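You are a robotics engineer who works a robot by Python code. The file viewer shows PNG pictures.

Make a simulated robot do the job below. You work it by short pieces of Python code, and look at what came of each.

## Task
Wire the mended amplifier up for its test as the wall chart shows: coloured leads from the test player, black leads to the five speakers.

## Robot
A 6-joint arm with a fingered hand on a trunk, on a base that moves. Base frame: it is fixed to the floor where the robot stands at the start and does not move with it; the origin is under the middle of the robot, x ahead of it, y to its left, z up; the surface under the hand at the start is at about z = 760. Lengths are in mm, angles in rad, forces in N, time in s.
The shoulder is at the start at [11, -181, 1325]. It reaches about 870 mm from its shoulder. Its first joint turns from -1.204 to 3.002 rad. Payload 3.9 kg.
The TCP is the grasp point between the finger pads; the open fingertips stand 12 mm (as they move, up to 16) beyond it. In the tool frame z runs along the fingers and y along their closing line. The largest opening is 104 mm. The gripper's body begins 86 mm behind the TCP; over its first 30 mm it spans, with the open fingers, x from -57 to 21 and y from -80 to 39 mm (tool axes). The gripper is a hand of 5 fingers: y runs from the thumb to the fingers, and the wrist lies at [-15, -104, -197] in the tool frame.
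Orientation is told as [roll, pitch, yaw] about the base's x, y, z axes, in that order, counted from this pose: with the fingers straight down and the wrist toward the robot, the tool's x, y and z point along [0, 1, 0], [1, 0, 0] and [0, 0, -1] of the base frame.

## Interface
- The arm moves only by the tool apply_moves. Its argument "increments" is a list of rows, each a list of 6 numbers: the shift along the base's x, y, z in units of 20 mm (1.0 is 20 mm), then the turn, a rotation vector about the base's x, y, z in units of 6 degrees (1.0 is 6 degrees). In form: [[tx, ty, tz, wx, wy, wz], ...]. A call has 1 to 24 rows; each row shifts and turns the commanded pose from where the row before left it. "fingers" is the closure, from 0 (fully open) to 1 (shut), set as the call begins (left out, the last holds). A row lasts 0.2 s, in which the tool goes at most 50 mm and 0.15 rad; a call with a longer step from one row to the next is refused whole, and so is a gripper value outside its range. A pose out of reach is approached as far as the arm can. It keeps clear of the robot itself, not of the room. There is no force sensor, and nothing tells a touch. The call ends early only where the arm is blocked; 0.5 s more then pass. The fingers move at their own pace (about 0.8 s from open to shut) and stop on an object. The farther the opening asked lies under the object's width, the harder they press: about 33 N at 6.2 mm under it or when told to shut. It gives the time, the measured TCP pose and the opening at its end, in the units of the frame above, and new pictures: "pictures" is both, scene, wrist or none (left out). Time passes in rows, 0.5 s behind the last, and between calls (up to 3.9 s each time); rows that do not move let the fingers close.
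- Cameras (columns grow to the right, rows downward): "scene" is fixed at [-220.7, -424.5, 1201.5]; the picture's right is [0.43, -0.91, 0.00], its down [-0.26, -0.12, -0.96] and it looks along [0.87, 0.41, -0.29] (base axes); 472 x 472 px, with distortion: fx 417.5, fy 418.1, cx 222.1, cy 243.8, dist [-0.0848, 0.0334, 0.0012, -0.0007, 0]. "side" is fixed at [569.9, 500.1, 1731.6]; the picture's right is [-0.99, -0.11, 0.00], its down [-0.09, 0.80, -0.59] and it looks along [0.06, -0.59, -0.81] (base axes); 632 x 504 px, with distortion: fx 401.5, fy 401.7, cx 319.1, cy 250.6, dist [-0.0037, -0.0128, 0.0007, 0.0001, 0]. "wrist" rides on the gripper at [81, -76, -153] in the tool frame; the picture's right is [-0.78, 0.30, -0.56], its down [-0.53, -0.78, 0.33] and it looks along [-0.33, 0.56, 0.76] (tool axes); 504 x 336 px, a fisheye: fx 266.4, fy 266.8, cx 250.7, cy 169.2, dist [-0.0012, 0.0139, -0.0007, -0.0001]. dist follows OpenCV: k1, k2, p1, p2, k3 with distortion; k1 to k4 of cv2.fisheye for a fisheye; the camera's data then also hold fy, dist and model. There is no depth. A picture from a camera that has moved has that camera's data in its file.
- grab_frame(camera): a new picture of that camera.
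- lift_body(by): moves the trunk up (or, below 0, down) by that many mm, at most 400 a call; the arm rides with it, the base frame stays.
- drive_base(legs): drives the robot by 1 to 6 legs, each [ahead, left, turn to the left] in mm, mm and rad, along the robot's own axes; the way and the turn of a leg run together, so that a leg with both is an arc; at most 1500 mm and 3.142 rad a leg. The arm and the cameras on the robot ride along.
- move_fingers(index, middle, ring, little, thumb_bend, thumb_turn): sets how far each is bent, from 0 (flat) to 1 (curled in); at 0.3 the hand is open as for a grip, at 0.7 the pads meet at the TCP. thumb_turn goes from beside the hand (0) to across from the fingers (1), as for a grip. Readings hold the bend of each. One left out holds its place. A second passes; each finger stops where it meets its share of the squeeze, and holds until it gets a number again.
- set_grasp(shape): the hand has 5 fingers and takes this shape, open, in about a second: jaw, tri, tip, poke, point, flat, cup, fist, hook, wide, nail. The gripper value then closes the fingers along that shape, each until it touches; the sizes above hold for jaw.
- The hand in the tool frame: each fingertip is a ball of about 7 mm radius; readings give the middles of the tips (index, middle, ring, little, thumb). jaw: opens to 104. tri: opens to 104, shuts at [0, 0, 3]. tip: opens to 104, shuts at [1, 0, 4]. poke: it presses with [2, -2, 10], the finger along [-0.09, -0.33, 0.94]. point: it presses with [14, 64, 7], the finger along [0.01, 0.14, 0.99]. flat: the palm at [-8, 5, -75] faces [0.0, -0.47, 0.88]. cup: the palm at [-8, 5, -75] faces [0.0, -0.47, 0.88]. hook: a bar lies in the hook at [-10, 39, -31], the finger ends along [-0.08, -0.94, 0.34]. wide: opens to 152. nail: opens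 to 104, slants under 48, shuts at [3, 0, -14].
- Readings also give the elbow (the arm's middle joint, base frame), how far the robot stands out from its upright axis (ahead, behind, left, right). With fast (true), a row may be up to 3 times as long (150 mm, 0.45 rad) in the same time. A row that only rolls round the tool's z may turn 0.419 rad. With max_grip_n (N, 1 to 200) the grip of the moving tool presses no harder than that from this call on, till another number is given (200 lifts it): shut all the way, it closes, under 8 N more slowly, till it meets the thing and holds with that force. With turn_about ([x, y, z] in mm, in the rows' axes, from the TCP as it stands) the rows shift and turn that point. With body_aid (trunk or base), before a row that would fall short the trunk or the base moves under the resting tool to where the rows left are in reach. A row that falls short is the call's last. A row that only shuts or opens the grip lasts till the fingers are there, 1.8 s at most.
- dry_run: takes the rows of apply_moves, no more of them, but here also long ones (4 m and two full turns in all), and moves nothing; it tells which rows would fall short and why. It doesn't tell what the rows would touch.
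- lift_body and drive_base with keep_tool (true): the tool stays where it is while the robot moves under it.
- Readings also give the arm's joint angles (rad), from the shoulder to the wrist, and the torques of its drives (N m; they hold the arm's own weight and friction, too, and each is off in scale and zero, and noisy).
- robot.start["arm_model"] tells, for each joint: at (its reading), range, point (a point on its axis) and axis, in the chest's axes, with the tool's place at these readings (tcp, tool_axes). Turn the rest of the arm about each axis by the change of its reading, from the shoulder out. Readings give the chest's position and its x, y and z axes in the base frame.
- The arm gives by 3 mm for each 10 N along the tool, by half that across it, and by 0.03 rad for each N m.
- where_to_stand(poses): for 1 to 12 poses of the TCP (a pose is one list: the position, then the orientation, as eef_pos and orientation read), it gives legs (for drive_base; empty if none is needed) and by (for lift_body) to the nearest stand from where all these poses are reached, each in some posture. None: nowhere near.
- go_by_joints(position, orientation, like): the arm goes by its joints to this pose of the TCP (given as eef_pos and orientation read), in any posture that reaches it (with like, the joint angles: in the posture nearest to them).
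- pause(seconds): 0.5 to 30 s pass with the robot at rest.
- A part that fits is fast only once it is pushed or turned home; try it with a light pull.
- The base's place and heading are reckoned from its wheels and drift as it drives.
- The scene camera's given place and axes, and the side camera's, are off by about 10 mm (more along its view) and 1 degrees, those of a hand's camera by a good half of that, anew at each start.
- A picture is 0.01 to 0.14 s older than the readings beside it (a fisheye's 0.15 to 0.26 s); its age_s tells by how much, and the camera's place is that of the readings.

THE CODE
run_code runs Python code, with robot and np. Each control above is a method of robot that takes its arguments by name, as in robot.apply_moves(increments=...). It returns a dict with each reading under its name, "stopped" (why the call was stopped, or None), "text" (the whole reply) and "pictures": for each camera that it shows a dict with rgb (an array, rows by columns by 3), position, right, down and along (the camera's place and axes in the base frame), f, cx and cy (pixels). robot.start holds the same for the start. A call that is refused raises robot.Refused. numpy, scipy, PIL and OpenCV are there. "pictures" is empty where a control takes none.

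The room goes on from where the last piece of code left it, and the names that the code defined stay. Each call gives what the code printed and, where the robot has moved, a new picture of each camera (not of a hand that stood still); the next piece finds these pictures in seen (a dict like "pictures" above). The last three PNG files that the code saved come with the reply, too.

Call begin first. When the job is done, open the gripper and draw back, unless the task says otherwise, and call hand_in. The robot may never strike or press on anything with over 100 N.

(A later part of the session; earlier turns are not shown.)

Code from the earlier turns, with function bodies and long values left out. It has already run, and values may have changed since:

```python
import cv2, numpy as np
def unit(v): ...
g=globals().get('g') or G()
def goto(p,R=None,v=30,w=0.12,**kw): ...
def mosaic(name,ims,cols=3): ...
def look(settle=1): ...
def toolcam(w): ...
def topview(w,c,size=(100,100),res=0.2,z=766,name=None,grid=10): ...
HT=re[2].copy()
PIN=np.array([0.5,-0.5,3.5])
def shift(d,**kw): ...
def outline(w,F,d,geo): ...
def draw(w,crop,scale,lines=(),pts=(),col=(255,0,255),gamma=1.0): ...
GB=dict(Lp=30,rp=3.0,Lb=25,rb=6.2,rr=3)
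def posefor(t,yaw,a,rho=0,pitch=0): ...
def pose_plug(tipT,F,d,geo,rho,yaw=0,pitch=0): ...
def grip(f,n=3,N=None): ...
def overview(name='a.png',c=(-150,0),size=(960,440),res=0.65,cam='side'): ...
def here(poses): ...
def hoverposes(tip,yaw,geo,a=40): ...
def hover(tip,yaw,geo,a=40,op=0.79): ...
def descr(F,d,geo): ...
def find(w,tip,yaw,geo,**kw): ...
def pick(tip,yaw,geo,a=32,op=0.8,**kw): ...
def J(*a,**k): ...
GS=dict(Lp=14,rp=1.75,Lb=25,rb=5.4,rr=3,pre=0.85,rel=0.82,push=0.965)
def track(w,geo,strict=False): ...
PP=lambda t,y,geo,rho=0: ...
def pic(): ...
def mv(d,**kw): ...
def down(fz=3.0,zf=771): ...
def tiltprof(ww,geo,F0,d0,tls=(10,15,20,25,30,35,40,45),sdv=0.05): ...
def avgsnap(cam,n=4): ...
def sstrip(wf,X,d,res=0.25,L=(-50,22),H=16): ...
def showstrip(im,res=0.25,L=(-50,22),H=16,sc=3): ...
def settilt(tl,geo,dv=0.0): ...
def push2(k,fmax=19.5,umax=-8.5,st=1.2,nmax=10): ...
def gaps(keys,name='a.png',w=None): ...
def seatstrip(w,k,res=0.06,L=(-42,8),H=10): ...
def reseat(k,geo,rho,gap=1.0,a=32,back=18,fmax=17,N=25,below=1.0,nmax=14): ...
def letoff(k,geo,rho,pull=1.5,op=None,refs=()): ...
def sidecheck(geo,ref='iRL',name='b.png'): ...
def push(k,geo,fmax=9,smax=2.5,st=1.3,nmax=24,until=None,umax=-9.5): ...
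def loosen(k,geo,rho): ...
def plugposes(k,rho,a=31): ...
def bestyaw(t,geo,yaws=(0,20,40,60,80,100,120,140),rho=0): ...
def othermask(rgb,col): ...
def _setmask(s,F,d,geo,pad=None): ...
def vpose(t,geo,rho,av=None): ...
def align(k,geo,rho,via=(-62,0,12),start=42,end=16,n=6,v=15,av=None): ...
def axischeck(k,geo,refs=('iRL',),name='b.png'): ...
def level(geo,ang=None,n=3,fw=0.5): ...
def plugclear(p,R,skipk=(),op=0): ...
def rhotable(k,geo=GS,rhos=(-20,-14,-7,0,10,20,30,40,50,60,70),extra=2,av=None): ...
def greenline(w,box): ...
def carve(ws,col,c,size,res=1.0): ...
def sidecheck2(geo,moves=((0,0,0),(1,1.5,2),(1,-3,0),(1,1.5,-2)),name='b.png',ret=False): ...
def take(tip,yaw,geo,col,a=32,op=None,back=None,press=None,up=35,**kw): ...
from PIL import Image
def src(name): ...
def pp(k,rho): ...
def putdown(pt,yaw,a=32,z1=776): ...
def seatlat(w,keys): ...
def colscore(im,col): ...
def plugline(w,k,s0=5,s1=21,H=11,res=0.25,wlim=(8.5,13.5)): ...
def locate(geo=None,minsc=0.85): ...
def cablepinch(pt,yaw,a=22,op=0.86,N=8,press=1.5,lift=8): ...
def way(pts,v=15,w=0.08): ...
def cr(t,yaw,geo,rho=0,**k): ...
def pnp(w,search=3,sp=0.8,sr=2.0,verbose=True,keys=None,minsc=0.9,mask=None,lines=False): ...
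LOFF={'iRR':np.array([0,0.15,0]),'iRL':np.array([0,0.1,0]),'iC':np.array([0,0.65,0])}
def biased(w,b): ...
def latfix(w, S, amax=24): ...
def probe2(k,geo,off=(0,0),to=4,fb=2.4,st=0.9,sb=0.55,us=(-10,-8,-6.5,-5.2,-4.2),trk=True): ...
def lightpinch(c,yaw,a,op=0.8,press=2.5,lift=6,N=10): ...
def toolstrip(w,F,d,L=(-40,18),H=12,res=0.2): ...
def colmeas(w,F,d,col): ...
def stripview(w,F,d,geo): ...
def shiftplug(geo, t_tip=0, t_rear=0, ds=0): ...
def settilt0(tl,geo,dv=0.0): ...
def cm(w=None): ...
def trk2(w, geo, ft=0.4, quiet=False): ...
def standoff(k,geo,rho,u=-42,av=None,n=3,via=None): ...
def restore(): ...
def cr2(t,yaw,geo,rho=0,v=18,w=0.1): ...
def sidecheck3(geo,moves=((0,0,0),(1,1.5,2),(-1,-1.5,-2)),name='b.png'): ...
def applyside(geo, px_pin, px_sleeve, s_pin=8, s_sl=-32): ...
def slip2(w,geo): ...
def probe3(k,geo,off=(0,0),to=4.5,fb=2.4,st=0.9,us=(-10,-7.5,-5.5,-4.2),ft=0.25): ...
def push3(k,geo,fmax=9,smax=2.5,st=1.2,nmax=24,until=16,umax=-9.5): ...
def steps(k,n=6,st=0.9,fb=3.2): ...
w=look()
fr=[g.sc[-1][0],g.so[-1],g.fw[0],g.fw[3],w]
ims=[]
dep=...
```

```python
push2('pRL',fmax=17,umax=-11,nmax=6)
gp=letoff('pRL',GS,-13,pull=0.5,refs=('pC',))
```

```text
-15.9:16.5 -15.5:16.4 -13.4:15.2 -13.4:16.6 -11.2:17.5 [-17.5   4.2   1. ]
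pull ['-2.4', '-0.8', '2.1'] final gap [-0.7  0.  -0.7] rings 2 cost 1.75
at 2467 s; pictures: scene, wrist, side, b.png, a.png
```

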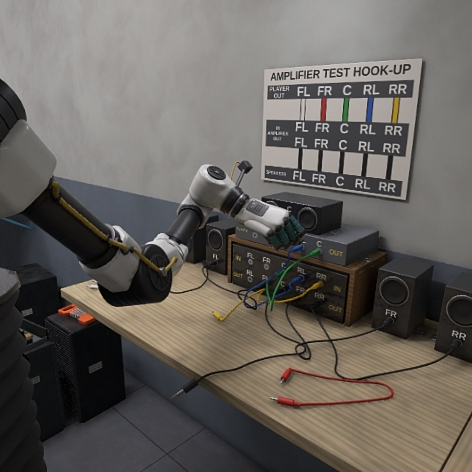

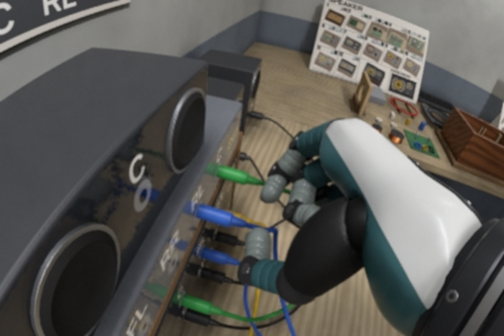

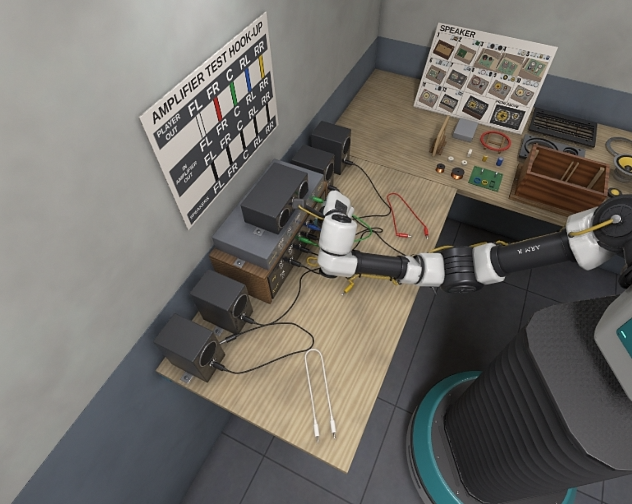

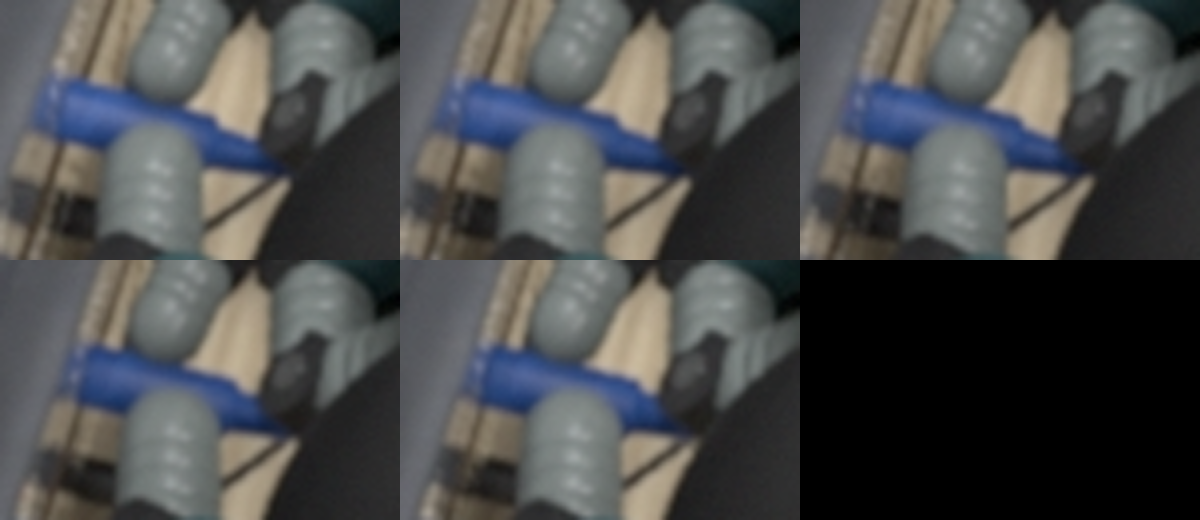

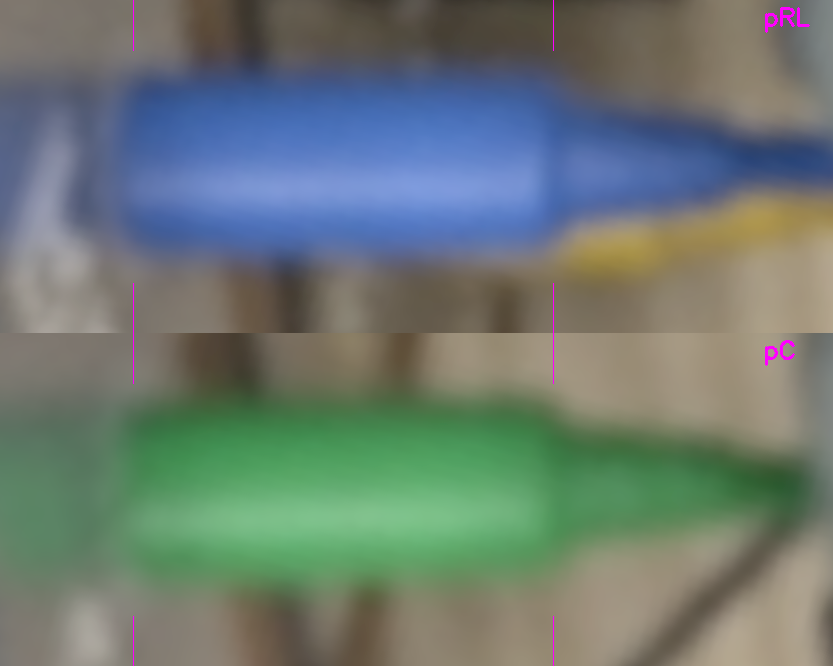

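```python
shift((-35,10,25),n=3)
w=locate(None); print(w['nr'],{k:(None if plugline(w,k) is None else np.round(plugline(w,k)[0],2)) for k in ('pC','pRL','iRR','iRL','iC')})
J(*posefor((-190,40,930),25,30,0)); w1=pnp(look())
Image.fromarray(draw(w1,(60,60,330,336),3,gamma=0.85)).save('a.png')
overview('b.png',c=(-170,20),size=(400,360),res=0.4)
```

```text
3 {'pC': np.float64(-0.32), 'pRL': np.float64(-0.07), 'iRR': None, 'iRL': np.float64(0.03), 'iC': None}
pnp ['iFL', 'iFR', 'oRL', 'pFR', 'pFL', 'pRR', 'sC'] {} rms 0.05 max 0.09 d(uvz) [-0.58  0.52  0.15] rot [1.2 2.7 0.9] sd [0.17 0.27 0.2 ]
at 2470 s; pictures: scene, wrist, side, a.png, b.png
```

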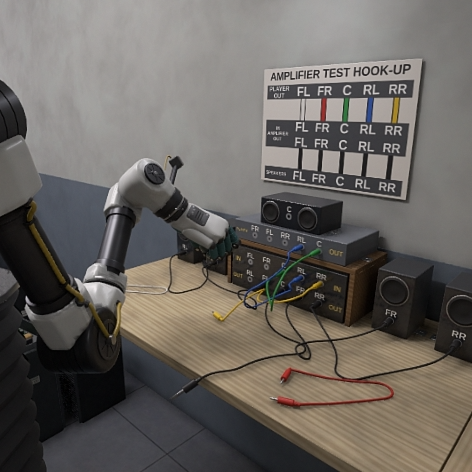

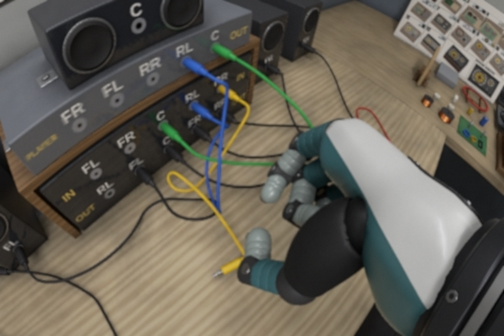

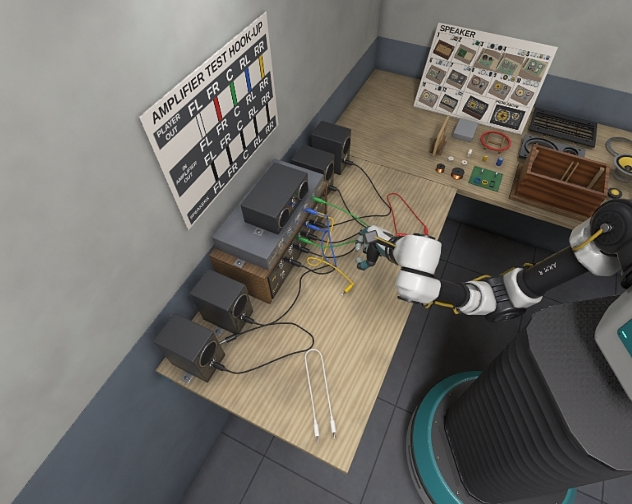

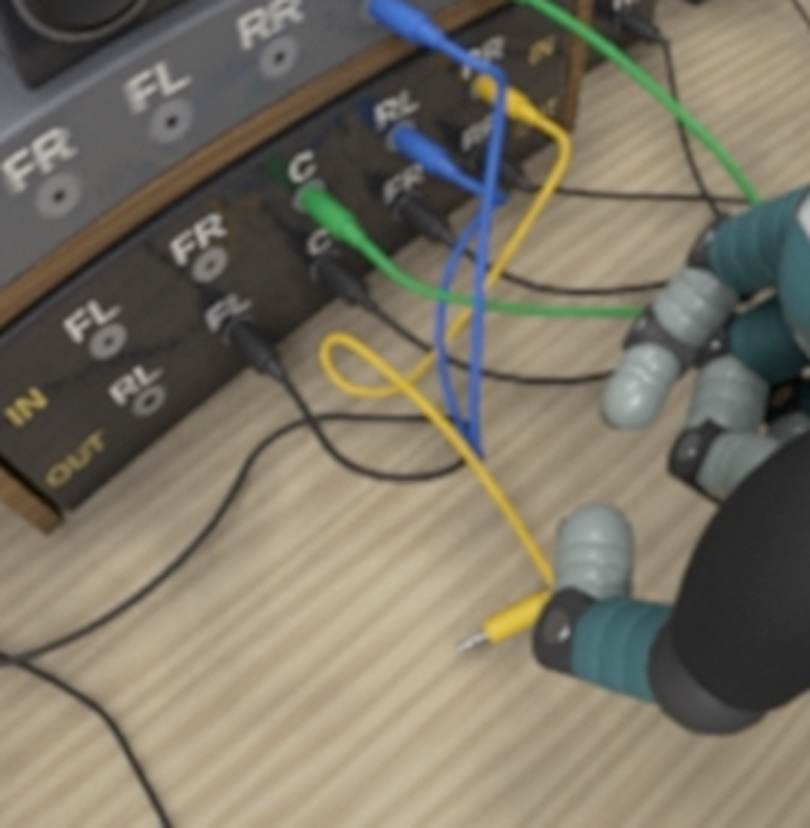

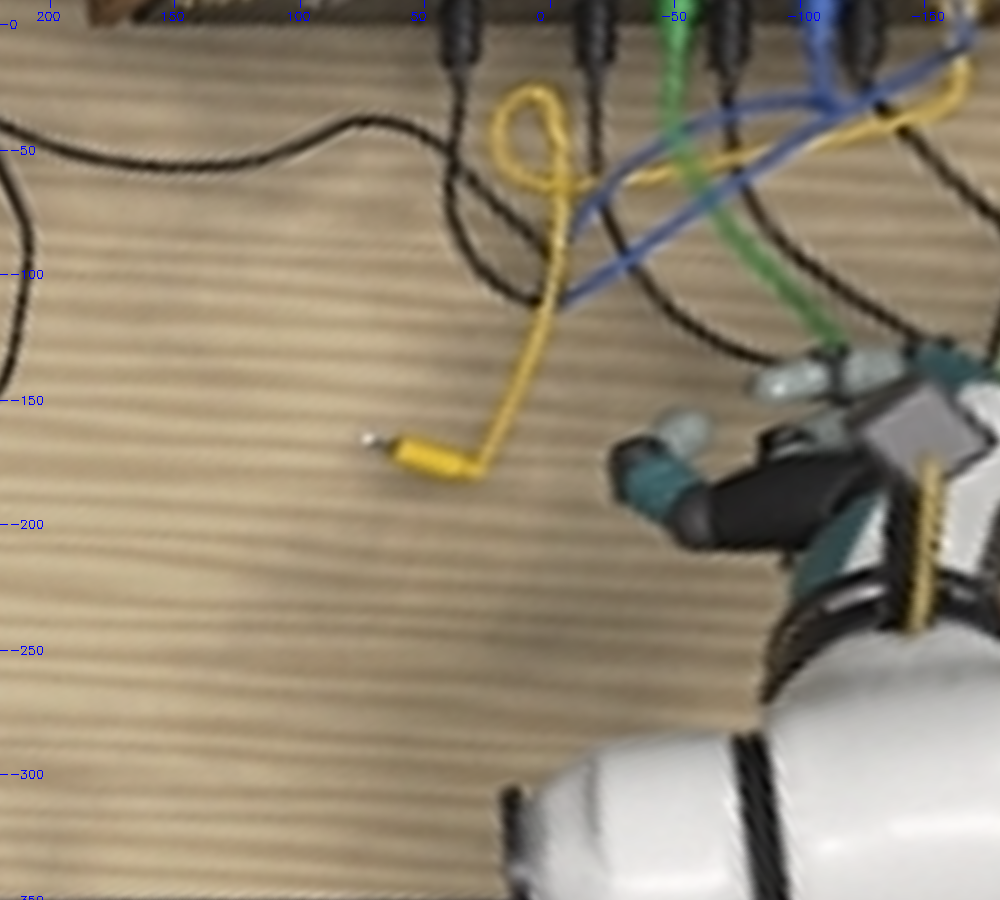

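```python
LOFF['pRL']=np.array([0,0.1,0]); LOFF['pC']=np.array([0,0.3,0])
g.col='yellow'; print(here(hoverposes((-164,78),72,GS,18)))
J(*posefor((-195,70,870),55,22))
w=hover((-164,78),72,GS,a=18,op=0.81); t,y=find(w,(-164,78),72,GS,rng_=20,dyaw=36); topview(w,(-170,60),(160,160),0.25,name='b.png',grid=20)
```

```text
[0.41, 0.43, 0.38, 0.47]
coarse 0.46 [-166.    75.5] 72.0 plug tip [-166.2   74.7] yaw 73.3 moved [-0.2 -0.8] 1.3
at 2476 s; pictures: scene, wrist, side, b.png
```

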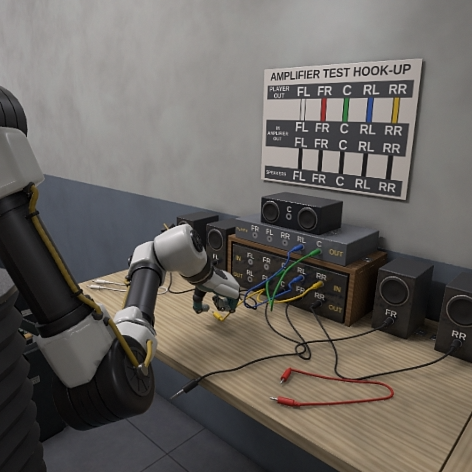

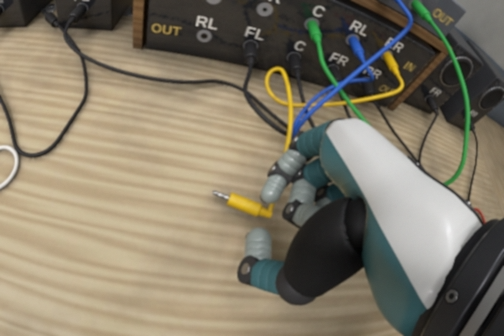

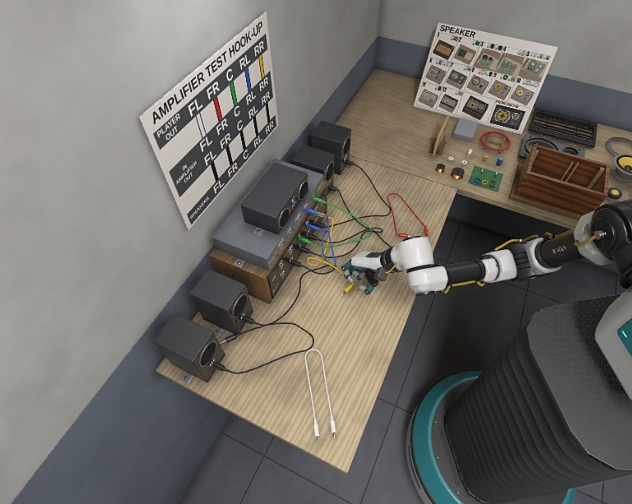

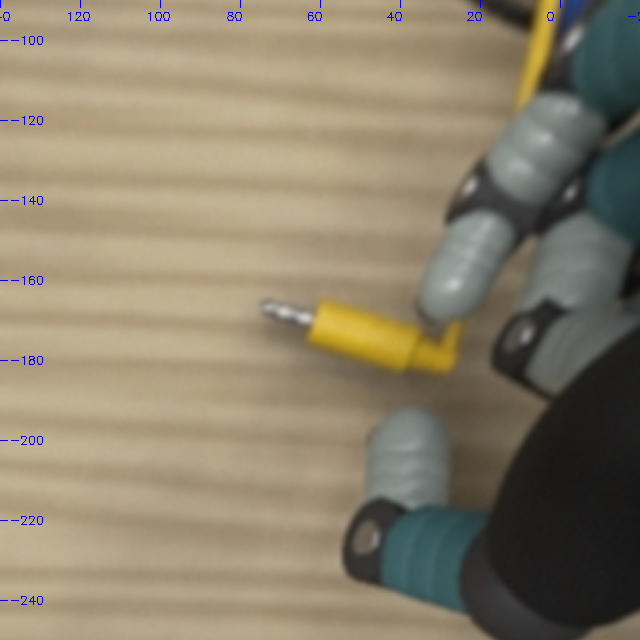

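```python
ok=take(t,y,GS,'yellow',a=17,back=10,up=6); print(ok)
if ok:
    J(*posefor((-190,85,780),110,18),v=10,w=0.07); J(*posefor((-195,125,777),138,18),v=10,w=0.07); down(); grip(0.9,2,8); grip(0.81,4,200); shift((0,0,25),n=3)
    w=look(); t,y=find(w,(-212,141),138,GS,rng_=24,dyaw=50); topview(w,(-180,110),(200,200),0.25,name='b.png',grid=20)
```

```text
coarse 0.47 plug tip [-166.2   75. ] yaw 73.5 moved [-0.5 -0.8] 0.2
plug tip [-167.6   75. ] yaw 72.5 moved [-1.5  0.1] -1.0
tilt 17 tips above table 7.1 rings 1 [ 0.7 -0.3  4.3]
tips [4.0, 11.3, -14.0] [2.4, -10.8, -17.4]
table tip [24.6  3.  -7.5] F [ 11.7   1.  -11.5] tilt 17.4 side 8.7 rms 1.35 grip at 9.4, axis below 1.4
lift  tip [24.7  2.3 -7.3] F [ 11.7   0.5 -11.3] tilt 17.4 side 7.6 rms 1.25 tips [  3.1  10.8 -13.9] [  1.5 -10.3 -16. ]
opening 7.9 6.9 tip [25.   0.  -6.9] F [ 12.   -0.7 -11. ] tilt 17.4 side 3.1 rms 1.04
True
jgoto: too close 0.15000000000000002 (8.2, 'table', 0)
Traceback (most recent call last):
  File "code295", line 3, in <module>
    J(*posefor((-190,85,780),110,18),v=10,w=0.07); J(*posefor((-195,125,777),138,18),v=10,w=0.07); down(); grip(0.9,2,8); grip(0.81,4,200); shift((0,0,25),n=3)
    ~^^^^^^^^^^^^^^^^^^^^^^^^^^^^^^^^^^^^^^^^^^^^
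RuntimeError: jgoto failed
at 2496 s; pictures: scene, wrist, side, a.png
```

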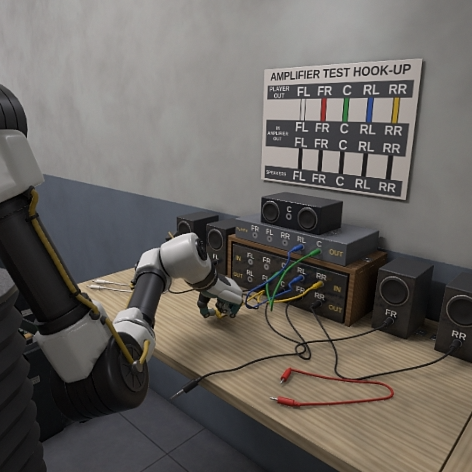

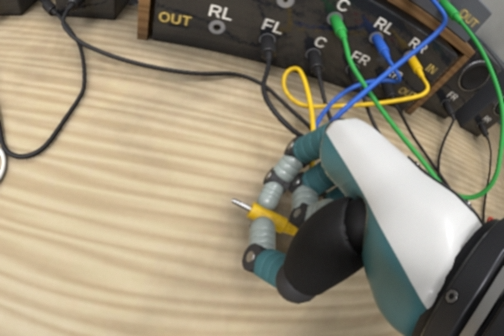

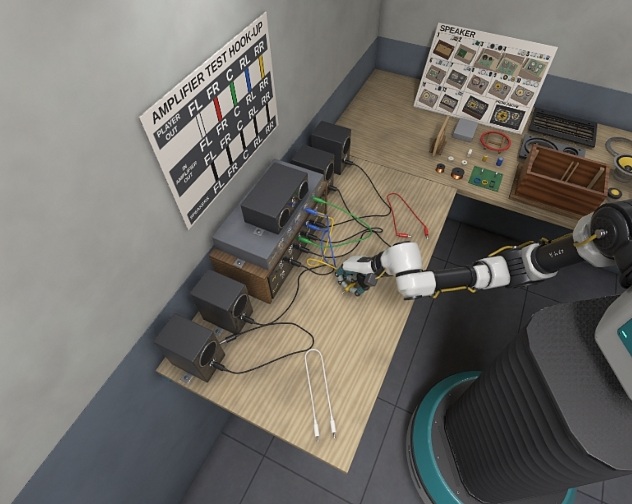

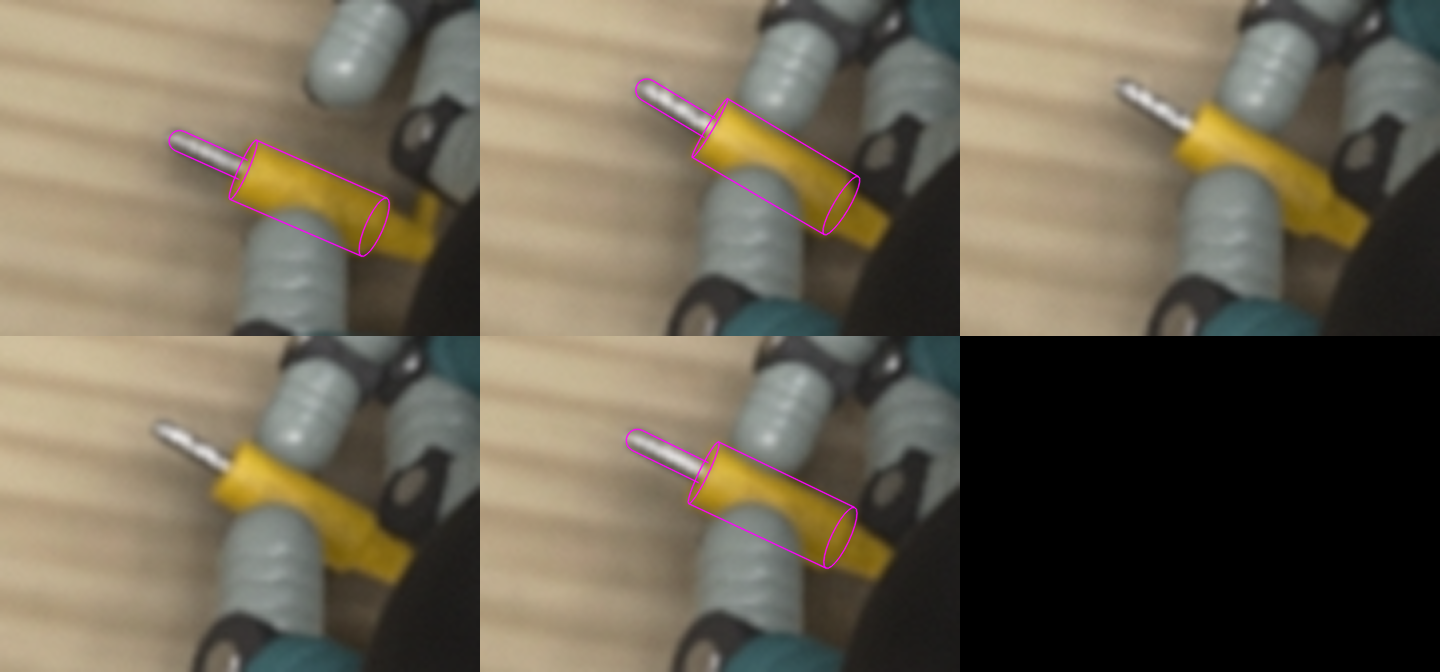

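```python
goto(*posefor((-185,90,780),110,18),v=10,w=0.07); goto(*posefor((-185,135,777),135,18),v=10,w=0.07); down(); grip(0.9,2,8); grip(0.81,4,200); shift((0,0,25),n=3)
w=look(); t,y=find(w,(-202,152),135,GS,rng_=24,dyaw=50); topview(w,(-180,110),(200,200),0.25,name='b.png',grid=20)
```

```text
down at 5.8 [0.1 0.4 3.8]
coarse 0.28 [-198.5  146.5] 137.0 plug tip [-197.8  146. ] yaw 131.0 moved [ 0.7 -0.6] -6.0
at 2510 s; pictures: scene, wrist, side, b.png
```

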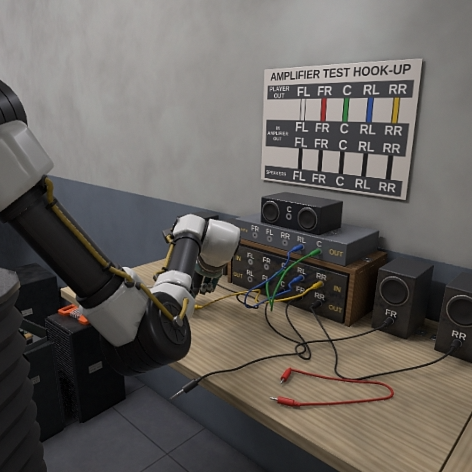

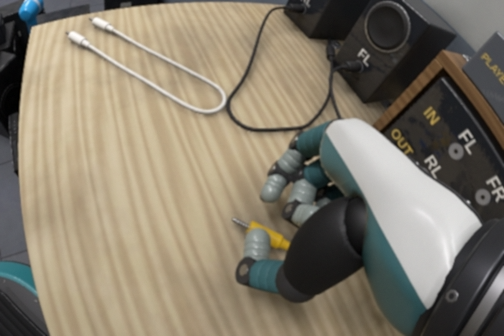

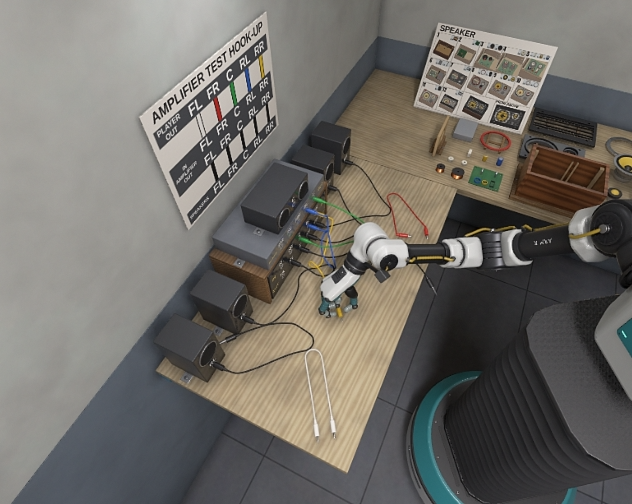

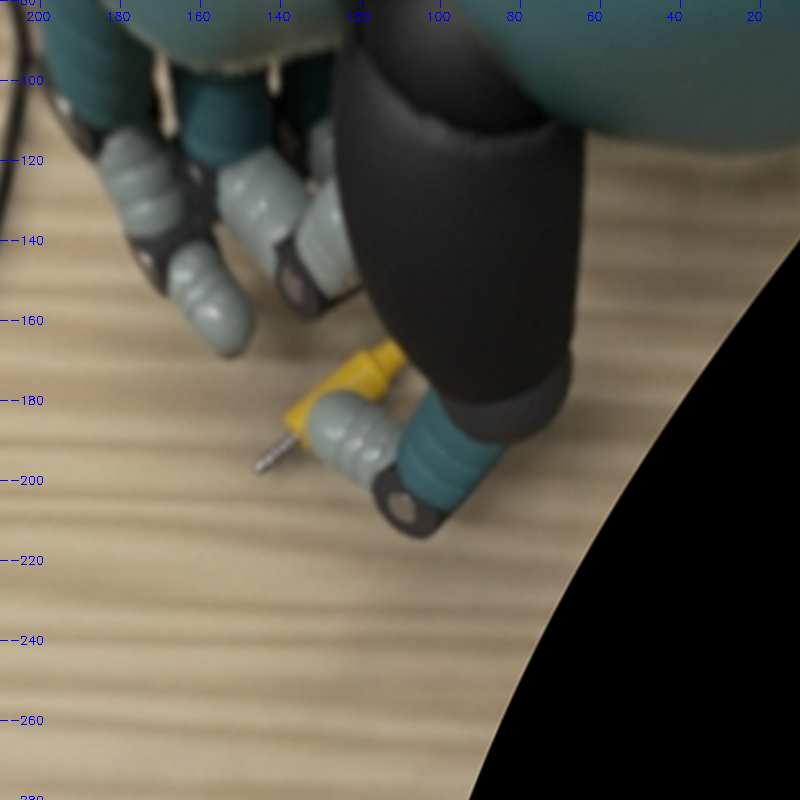

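```python
code='''
def take(tip,yaw,geo,col,a=32,op=None,back=None,press=None,up=35,Nc=15,**kw):
    g.col=col; op=op or (0.79 if geo is GB else 0.81); back=back or (14 if geo is GB else 21); press=press or (2.0 if geo is GB else 3.0)
    if not pick(tip,yaw,geo,a=a,op=op,back=back,press=press,N2=8,lift=(10,),**kw): return False
    o=g.r['opening']; grip(1.0,4,Nc); shift((0,0,up),n=4); w=look(0); track(w,geo); print('opening',o,g.r['opening'],descr(g.F,g.d,geo))
    mosaic('a.png',g.gims+[draw(w,(195,175,315,259),4,outline(toolcam(w),g.F,g.d,geo))]); return True
'''
open('lib43.py','w').write(code); exec(code)
ok=take(t,y,GS,'yellow',a=32,back=21,up=25,Nc=12.5); print(ok)
path=[((-165,100,850),85,0),((-125,60,900),40,5),((-72,10,928),0,28)]
print([here([PP(p,yw,GS,r)]) for p,yw,r in path]); rhotable('pRR',GS,rhos=(-22,-18,-14,-10,-5,0,10,20,30))
```

```text
coarse 0.49 plug tip [-197.3  145.3] yaw 129.6 moved [ 0.5 -0.7] -1.4
plug tip [-196.   147.5] yaw 130.4 moved [1.2 2.2] 0.7
tilt 32 tips above table 7.6 rings 2 [1.2 0.3 3.1]
tips [4.3, 9.2, -15.0] [4.1, -11.8, -15.7]
table tip [33.  -4.8  4.8] F [21.2 -3.6 -2. ] tilt 30.0 side -5.1 rms 2.08 grip at 21.5, axis below 3.0
lift  tip [32.5 -6.2  4.9] F [20.7 -4.7 -1.9] tilt 30.1 side -6.6 rms 2.02 tips [  3.9   9.4 -14.4] [  2.1 -11.9 -15.1]
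opening 5.6 5.4 tip [32.6 -6.7  4.8] F [20.9 -4.9 -2. ] tilt 30.0 side -7.5 rms 1.98
True
[[0.45], [0.24], [None]]
pRR -22:0.14/pla28/pRL11 -18:0.17/pla29/pRL8 -14:0.20/pla30/pRL6 -10:0.22/pla31/pRL3 -5:0.25/pla32/pRL0 0:0.25/pla33/pRL-2 10:0.21/pla33/pRL-6 20:0.18/pla32/pRL-11 30:0.18/amp30/pRL-7
at 2531 s; pictures: scene, wrist, side, a.png
```

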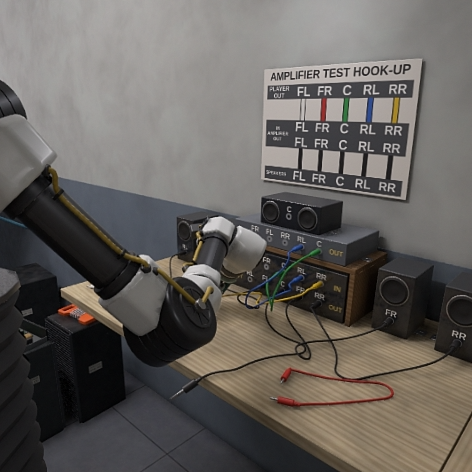

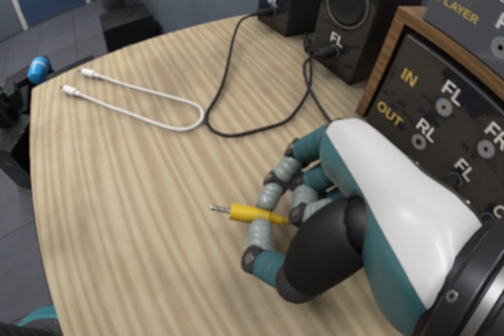

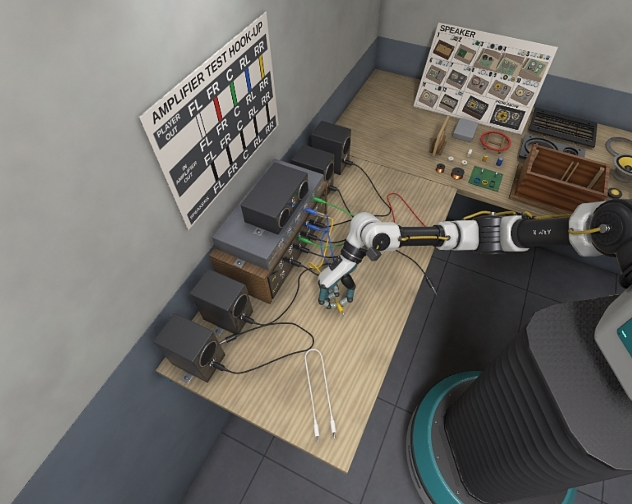

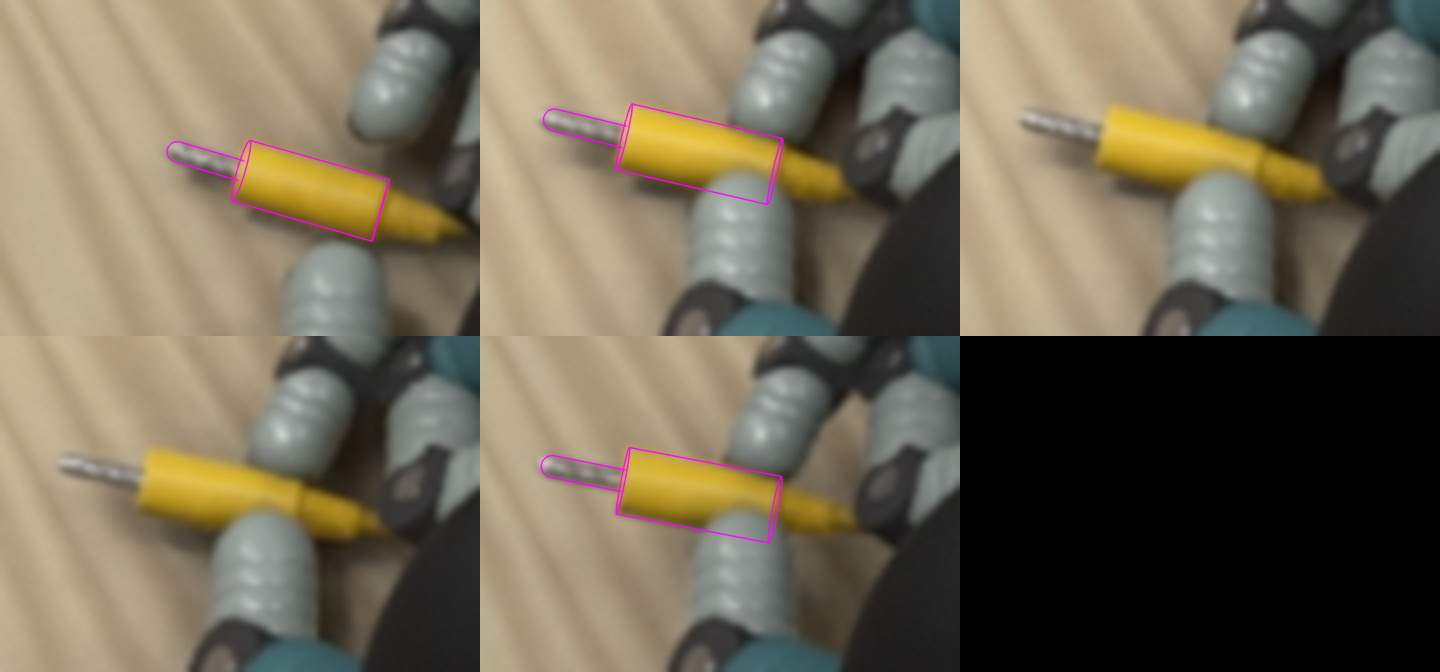

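```python
cands=[((-60,0,932),8,28),((-55,0,932),5,28),((-60,10,932),12,28),((-55,-10,935),5,30),((-55,5,930),8,24)]
sc=[here([PP(p,yw,GS,r)])[0] for p,yw,r in cands]; print(sc)
best=cands[int(np.argmax([-9 if x is None else x for x in sc]))]
g.cims=[]; g.est=np.zeros(3)
for p,yw,r in path[:2]+[best]: cr2(p,yw,GS,r)
sidecheck3(GS); g.cims.append(stripview(g.w,g.F,g.d,GS)); mosaic('a.png',g.cims,2); tiltprof(g.w,GS,g.F,g.d)
```

```text
[-0.01, -0.02, 0.01, -0.01, -0.01]
  trk t 0.18 ds 0.1 tip [32.7 -6.5  4.9] F [20.9 -4.8 -1.9] tilt 30.0 side -7.2 rms 0.18 open 5.4
  trk t 0.65 ds 0.6 tip [33.1 -5.9  5.2] F [21.3 -4.4 -1.7] tilt 30.0 side -5.9 rms 0.65 open 5.3
  trk t -0.19 ds 0.1 tip [33.2 -6.1  5.2] F [21.4 -4.6 -1.6] tilt 30.0 side -6.3 rms 0.19 open 5.3
t 2540.5 side gain 0.66 rings [5, 5, 3] tip [33.2 -6.1  5.2] F [21.4 -4.6 -1.6] tilt 30.0 side -6.4 rms 0.01 open 5.3 bias [ 0.4 -0.  -0.4]
10:5.308(-10.5) 15:5.134(-8.7) 20:5.094(-6.6) 25:5.106(-4.6) 30:5.144(-2.4) 35:5.171(-0.2) 40:5.302(1.9) 45:5.381(4.1)
at 2541 s; pictures: scene, wrist, side, b.png, a.png
```

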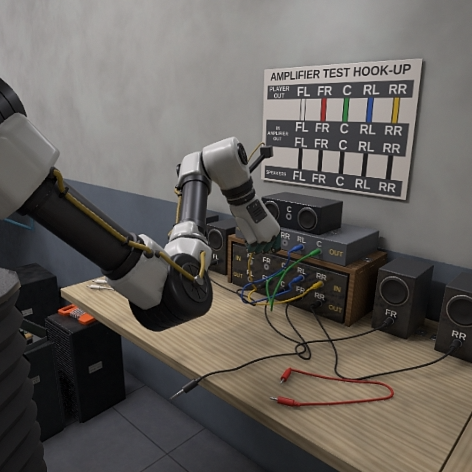

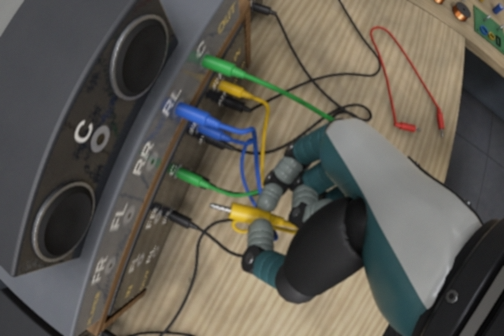

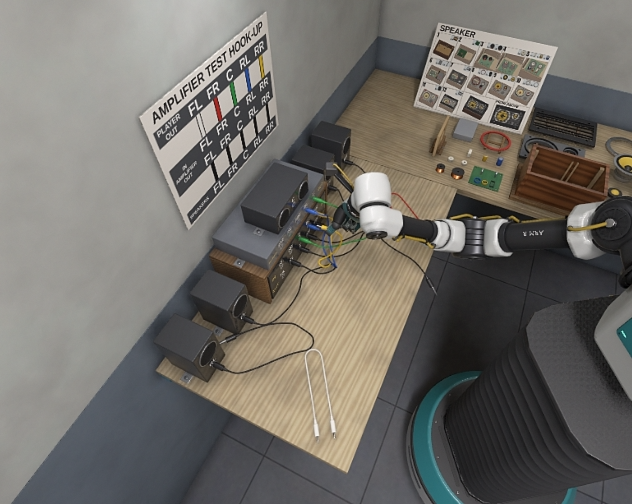

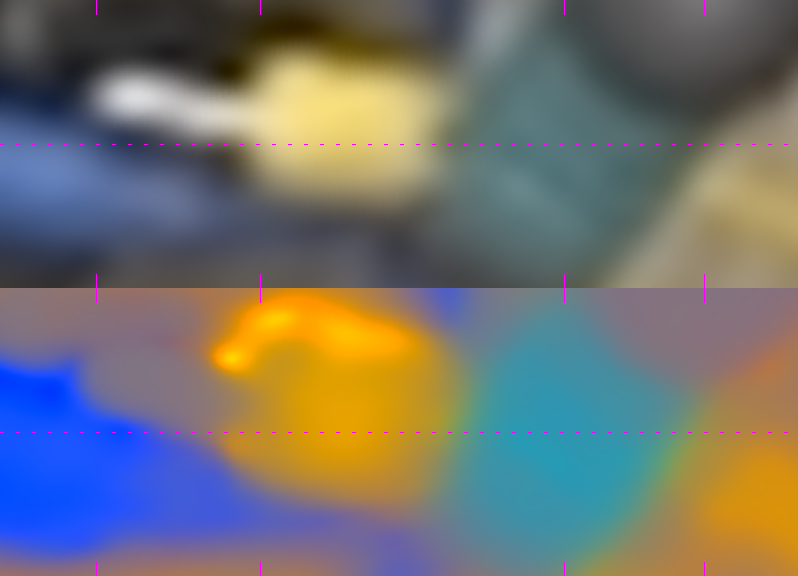

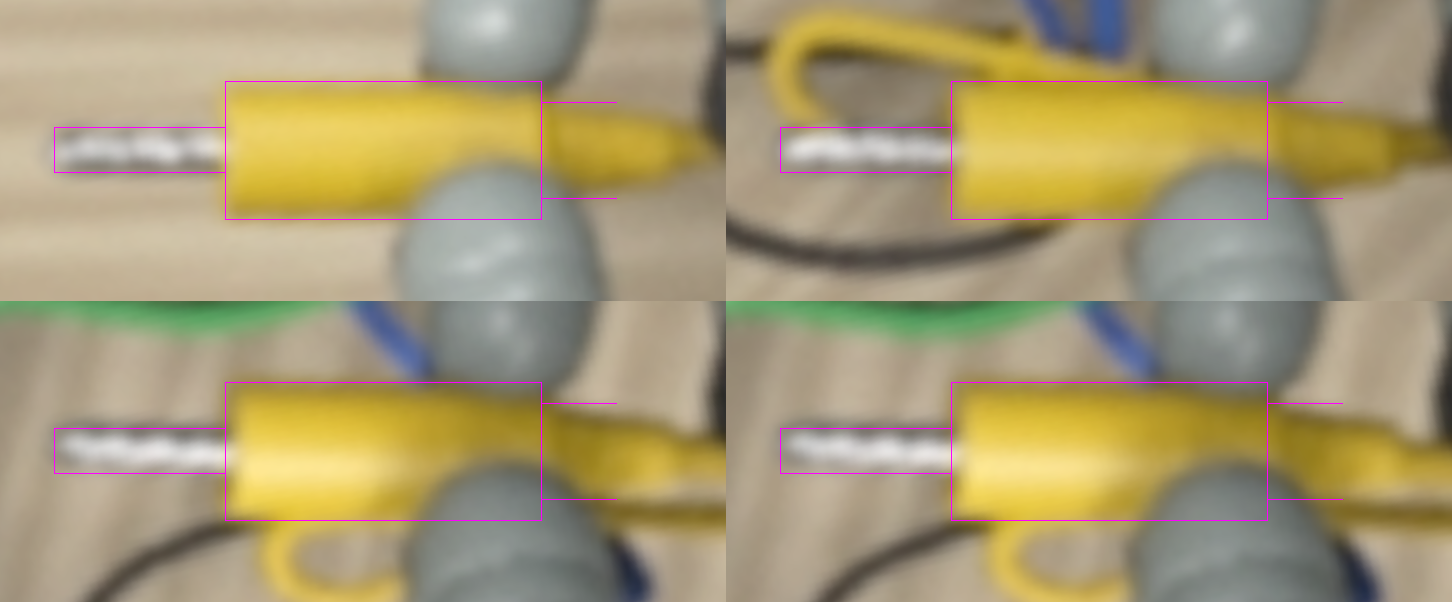

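```python
code='''
def sidepin(geo,n=2):
    w=locate(geo); trk2(g.w,geo,ft=0.7,quiet=True); wf=avgsnap('side',n); X=w['p']+w['R']@g.F; d=w['R']@g.d; L=(-45,geo['Lp']+8)
    im,e2=sstrip(wf,X,d,L=L,H=12); g.gain=-e2@unit(X-w['position']); ss=L[1]-(np.arange(im.shape[1])+0.5)*0.25; ts=12-(np.arange(im.shape[0])+0.5)*0.25
    k=np.abs(ts)<5; p=im.min(2)[k][:,(ss>4)&(ss<11)].mean(1); p=np.clip(p-(p.max()+np.percentile(p,20))/2,0,None); o=float((p*ts[k]).sum()/p.sum())
    g.simg=showstrip(im,L=L); print('t',g.r['time'],'pin offset %.2f mm, along ray %.2f'%(o,o/g.gain),'rings',w['nr']); return o/g.gain
def retilt(geo,toward,s=7.5):
    s0=(g.F-PIN)@g.d; tl=np.degrees(np.arctan2(g.d[2],g.d[0]))-np.degrees(toward*0.9/(s0+s)); settilt0(tl,geo); print('retilt',descr(g.F,g.d,geo))
'''
open('lib44.py','w').write(code); exec(code)
shiftplug(GS,0.5,-1.2,-0.3); applyside(GS,39,-42,7,-36)
o=sidepin(GS); Image.fromarray(g.simg).save('c.png')
if abs(o)<3: retilt(GS,o)
_t=trk2
def trk2(w,geo,ft=0.7,quiet=False): return _t(w,geo,ft,quiet)
rhotable('pRR',GS,rhos=(-18,-14,-10),av=23)
standoff('pRR',GS,-13,u=-34,n=2,av=23,via=(-50,8,8)); tiltprof(g.w,GS,g.F,g.d)
```

```text
tip toward camera 6.5 dv 1.9 tip [34.7 -8.  -0.3] F [21.8 -5.8 -4.4] tilt 17.8 side -9.3 rms 5.38
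t 2540.8 pin offset 0.09 mm, along ray 0.14 rings 5
retilt tip [35.1 -8.4 -0.3] F [22.2 -6.  -4.4] tilt 17.5 side -9.8 rms 0.20
pRR -18:0.08/pla23/pRL8 -14:0.11/pla24/pRL5 -10:0.14/pla25/pRL2
  trk t 1.86 ds 0.2 tip [36.3 -7.8 -3.6] F [23.  -5.8 -6.4] tilt 11.9 side -8.7 rms 1.86 open 5.3
  rings 2 bias [-0.7  1.1  0.7] rel [-35.2   1.6   3.9] lat (array([ 0.  ,  0.27, -0.2 ]), ['iRR', 'iRL', 'iC', 'pC', 'pRL'])
  trk t 0.66 ds 0.2 tip [36.7 -7.7 -4.7] F [23.3 -5.7 -7.1] tilt 9.9 side -8.4 rms 0.66 open 5.3
  rings 2 bias [-0.2  0.8  0.8] rel [-32.8   1.1   5.1] lat (array([ 0.  ,  0.28, -0.21]), ['iRR', 'iRL', 'iC', 'pC', 'pRL'])
bias [-0.3   0.63  0.67]
10:4.283(-9.5) 15:4.080(-7.6) 20:3.985(-6.2) 25:3.934(-4.6) 30:3.952(-2.6) 35:3.979(-0.4) 40:4.012(1.8) 45:4.019(4.3)
at 2547 s; pictures: scene, wrist, side, c.png, a.png
```

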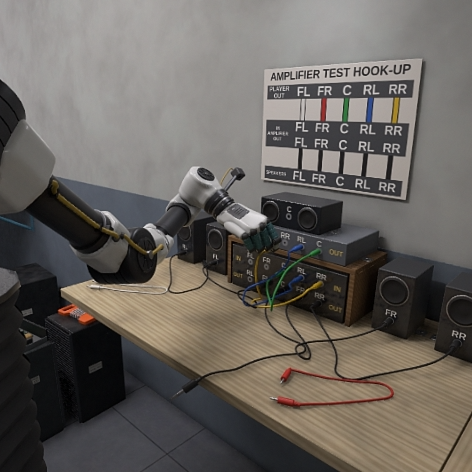

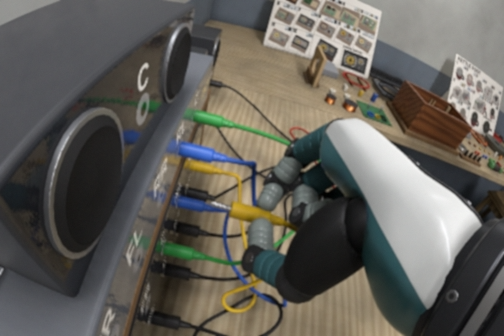

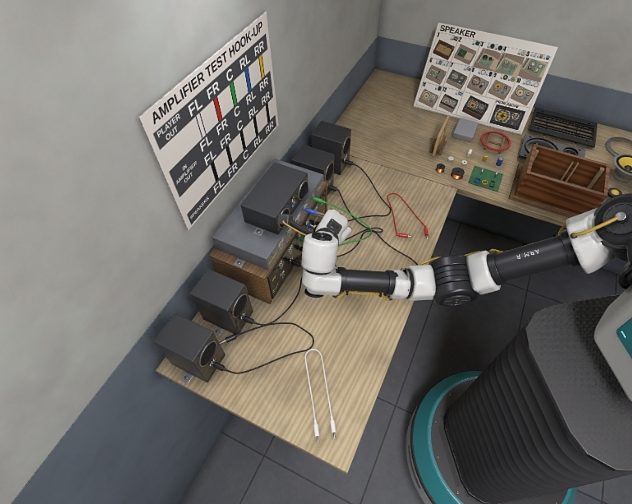

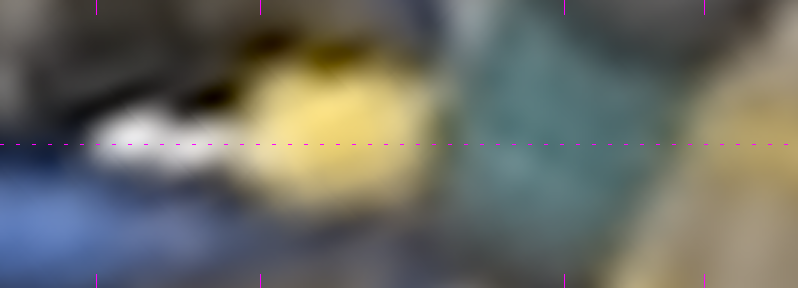

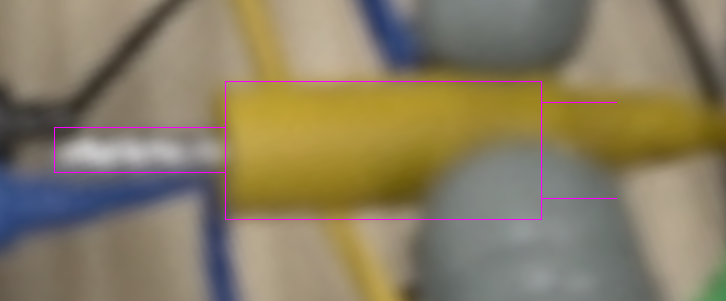

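```python
code='''
def trk2(w,geo,ft=0.75,quiet=False):
    tot=np.zeros(2)
    for it in range(2):
        m=colmeas(w,g.F,g.d,g.col); P=[(6.5,m['pin'],1.0)]
        if m['front'] and abs(m['front'][1]-m['pin'])<1.5: P.append((m['front'][0],m['front'][1]+0.2,0.8))
        s0=float((g.F-PIN)@g.d)
        if m['rear'] and m['rear'][3]>=5: P.append((m['rear'][0],m['rear'][1],1.0))
        else: P.append((-s0,0.4*m['pin'],0.5))
        P=np.array(P); k,c=np.polyfit(P[:,0],P[:,1],1,w=P[:,2]); tp=c-k*s0
        ax=[a for a in m['ax'] if abs(a)<2.0]; ds=(float(np.mean(ax))-0.4) if ax else 0.0
        if abs(k)<0.006: k=0; tp=float(np.average(P[:2,1],weights=P[:2,2])) if len(P)>2 else m['pin']
        C0=g.F-s0*g.d; C0=C0+np.array([0,tp/m['e'][1],0]); v=unit(C0-HT); d=unit(g.d+k*m['e']); n=unit(np.cross(v,d))
        tl=np.arctan2(g.d[2],g.d[0])-ft*k/np.sin(np.radians(25.5)); dd=np.array([np.cos(tl),0,np.sin(tl)]); dd[1]=-(n[0]*dd[0]+n[2]*dd[2])/n[1]; dd=unit(dd)
        g.F,g.d=C0+(s0+0.5*ds)*dd,dd; g.FA,g.dA=g.F.copy(),g.d.copy(); tot+=[tp,np.degrees(k)]
        if abs(tp)<0.4 and abs(k)<0.012: break
    g.rms=abs(tot[0]); g.trk=tot
    if not quiet: print('  trk shift %.2f rot %.1f'%tuple(tot),descr(g.F,g.d,geo),'open',g.r['opening'])
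    return tot[1]
'''
open('lib45.py','w').write(code); exec(code)
g.F=np.array([22.2,-6.0,-4.4]); g.d=unit(np.array([35.1,-8.4,-0.3])-g.F); cm(g.sc[-1][0]); trk2(g.sc[-1][0],GS,ft=0)
ims=[stripview(g.sc[-1][0],g.F,g.d,GS)]
for x in g.so: cm(x); trk2(x,GS); ims.append(stripview(x,g.F,g.d,GS))
mosaic('a.png',ims,2)
```

```text
front None rear [0.31, 6.86, 11.0] pin -0.04 ax [0.4 0.2]
  trk shift 0.24 rot -0.6 tip [34.9 -8.5 -0.3] F [22.1 -6.  -4.4] tilt 17.6 side -10.7 rms 0.24 open 5.3
front [1.1, 10.77, 6.0] rear [0.5, 5.4, 11.0] pin 1.89 ax [-0.8  0.2]
  trk shift 0.78 rot 2.1 tip [35.6 -7.2 -2.6] F [22.5 -4.8 -5.8] tilt 13.9 side -9.9 rms 0.78 open 5.3
front [-0.11, 10.27, 7.0] rear [0.06, 5.37, 11.0] pin 0.03 ax [0.4 0.8]
  trk shift 0.06 rot 0.0 tip [35.6 -7.1 -2.5] F [22.5 -4.8 -5.8] tilt 13.9 side -9.9 rms 0.06 open 5.3
at 2547 s; pictures: a.png
```

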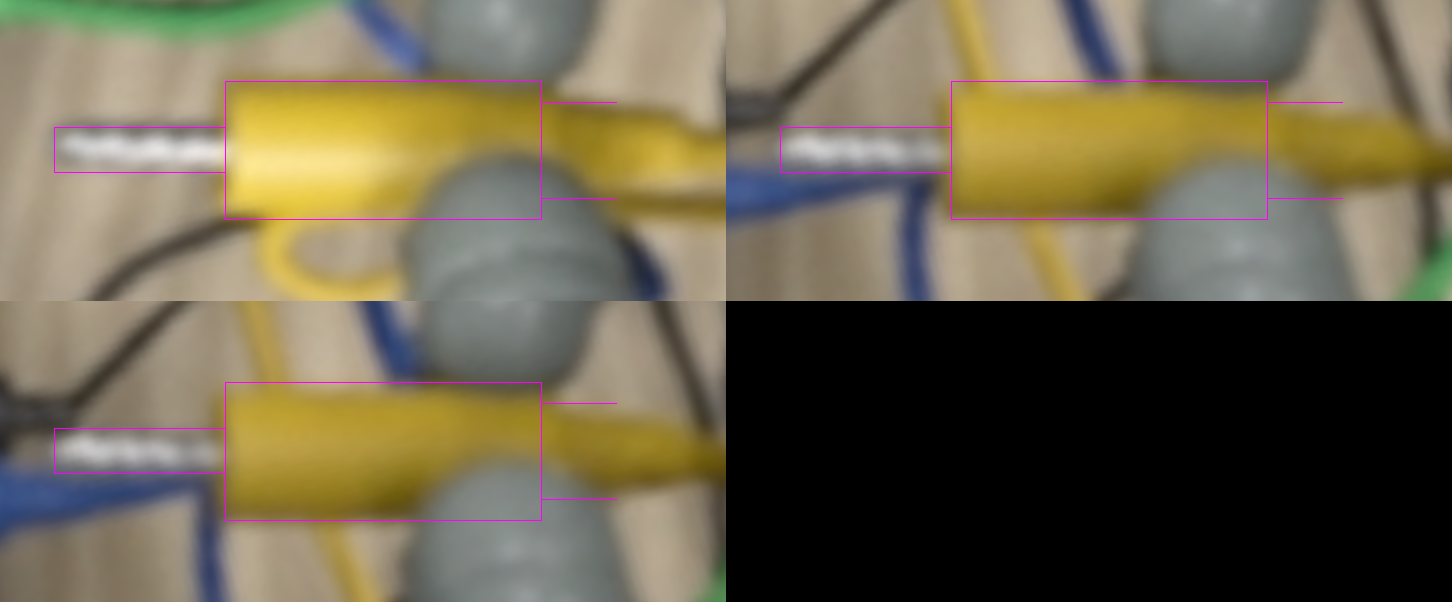

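```python
rhotable('pRR',GS,rhos=(-16,-13,-10,-7),av=18)
cands=[((-58,8,930),yw,r) for yw in (8,16,24) for r in (22,26)]
def PPa(t,yw,r,av):
    sd=np.arcsin(g.d[1]); d=np.array([np.cos(np.radians(av))*np.cos(sd),np.sin(sd),np.sin(np.radians(av))*np.cos(sd)])
    return pose_plug(np.array(t,float),g.F+(g.d-d)*GS['Lp'],d,GS,r,yw)
sc=[here([PPa(p,yw,r,26)])[0] for p,yw,r in cands]; print(sc)
```

```text
pRR -16:0.02/pla19/pRL7 -13:0.05/pla20/pRL6 -10:0.08/pla22/pRL4 -7:0.10/pla23/pRL2
[None, None, -0.02, -0.02, 0.03, 0.03]
at 2547 s; pictures: none, as the robot has not moved
```

```python
shift((-35,12,5),n=3)
way([((-140,65,890),40,26,0),((-175,105,835),100,22,0),((-195,120,800),145,20,0)])
putdown((-200,122),156,a=18)
w=look(); t,y=find(w,(-233,130),164,GS,rng_=24,dyaw=50); topview(w,(-180,110),(200,200),0.25,name='b.png',grid=20)
overview('a.png',c=(-150,80),size=(400,300),res=0.45)
```

```text
[-140   65  890] 5.3 | [-175  105  835] 5.3 | [-195  120  800] 5.3 | down at 7.5 [ 1.  -0.8  4.6]
coarse 0.34 [-210.3  140.1] 130.0 plug tip [-208.8  139. ] yaw 123.4 moved [ 1.4 -1.1] -6.6
at 2569 s; pictures: scene, wrist, side, b.png, a.png
```

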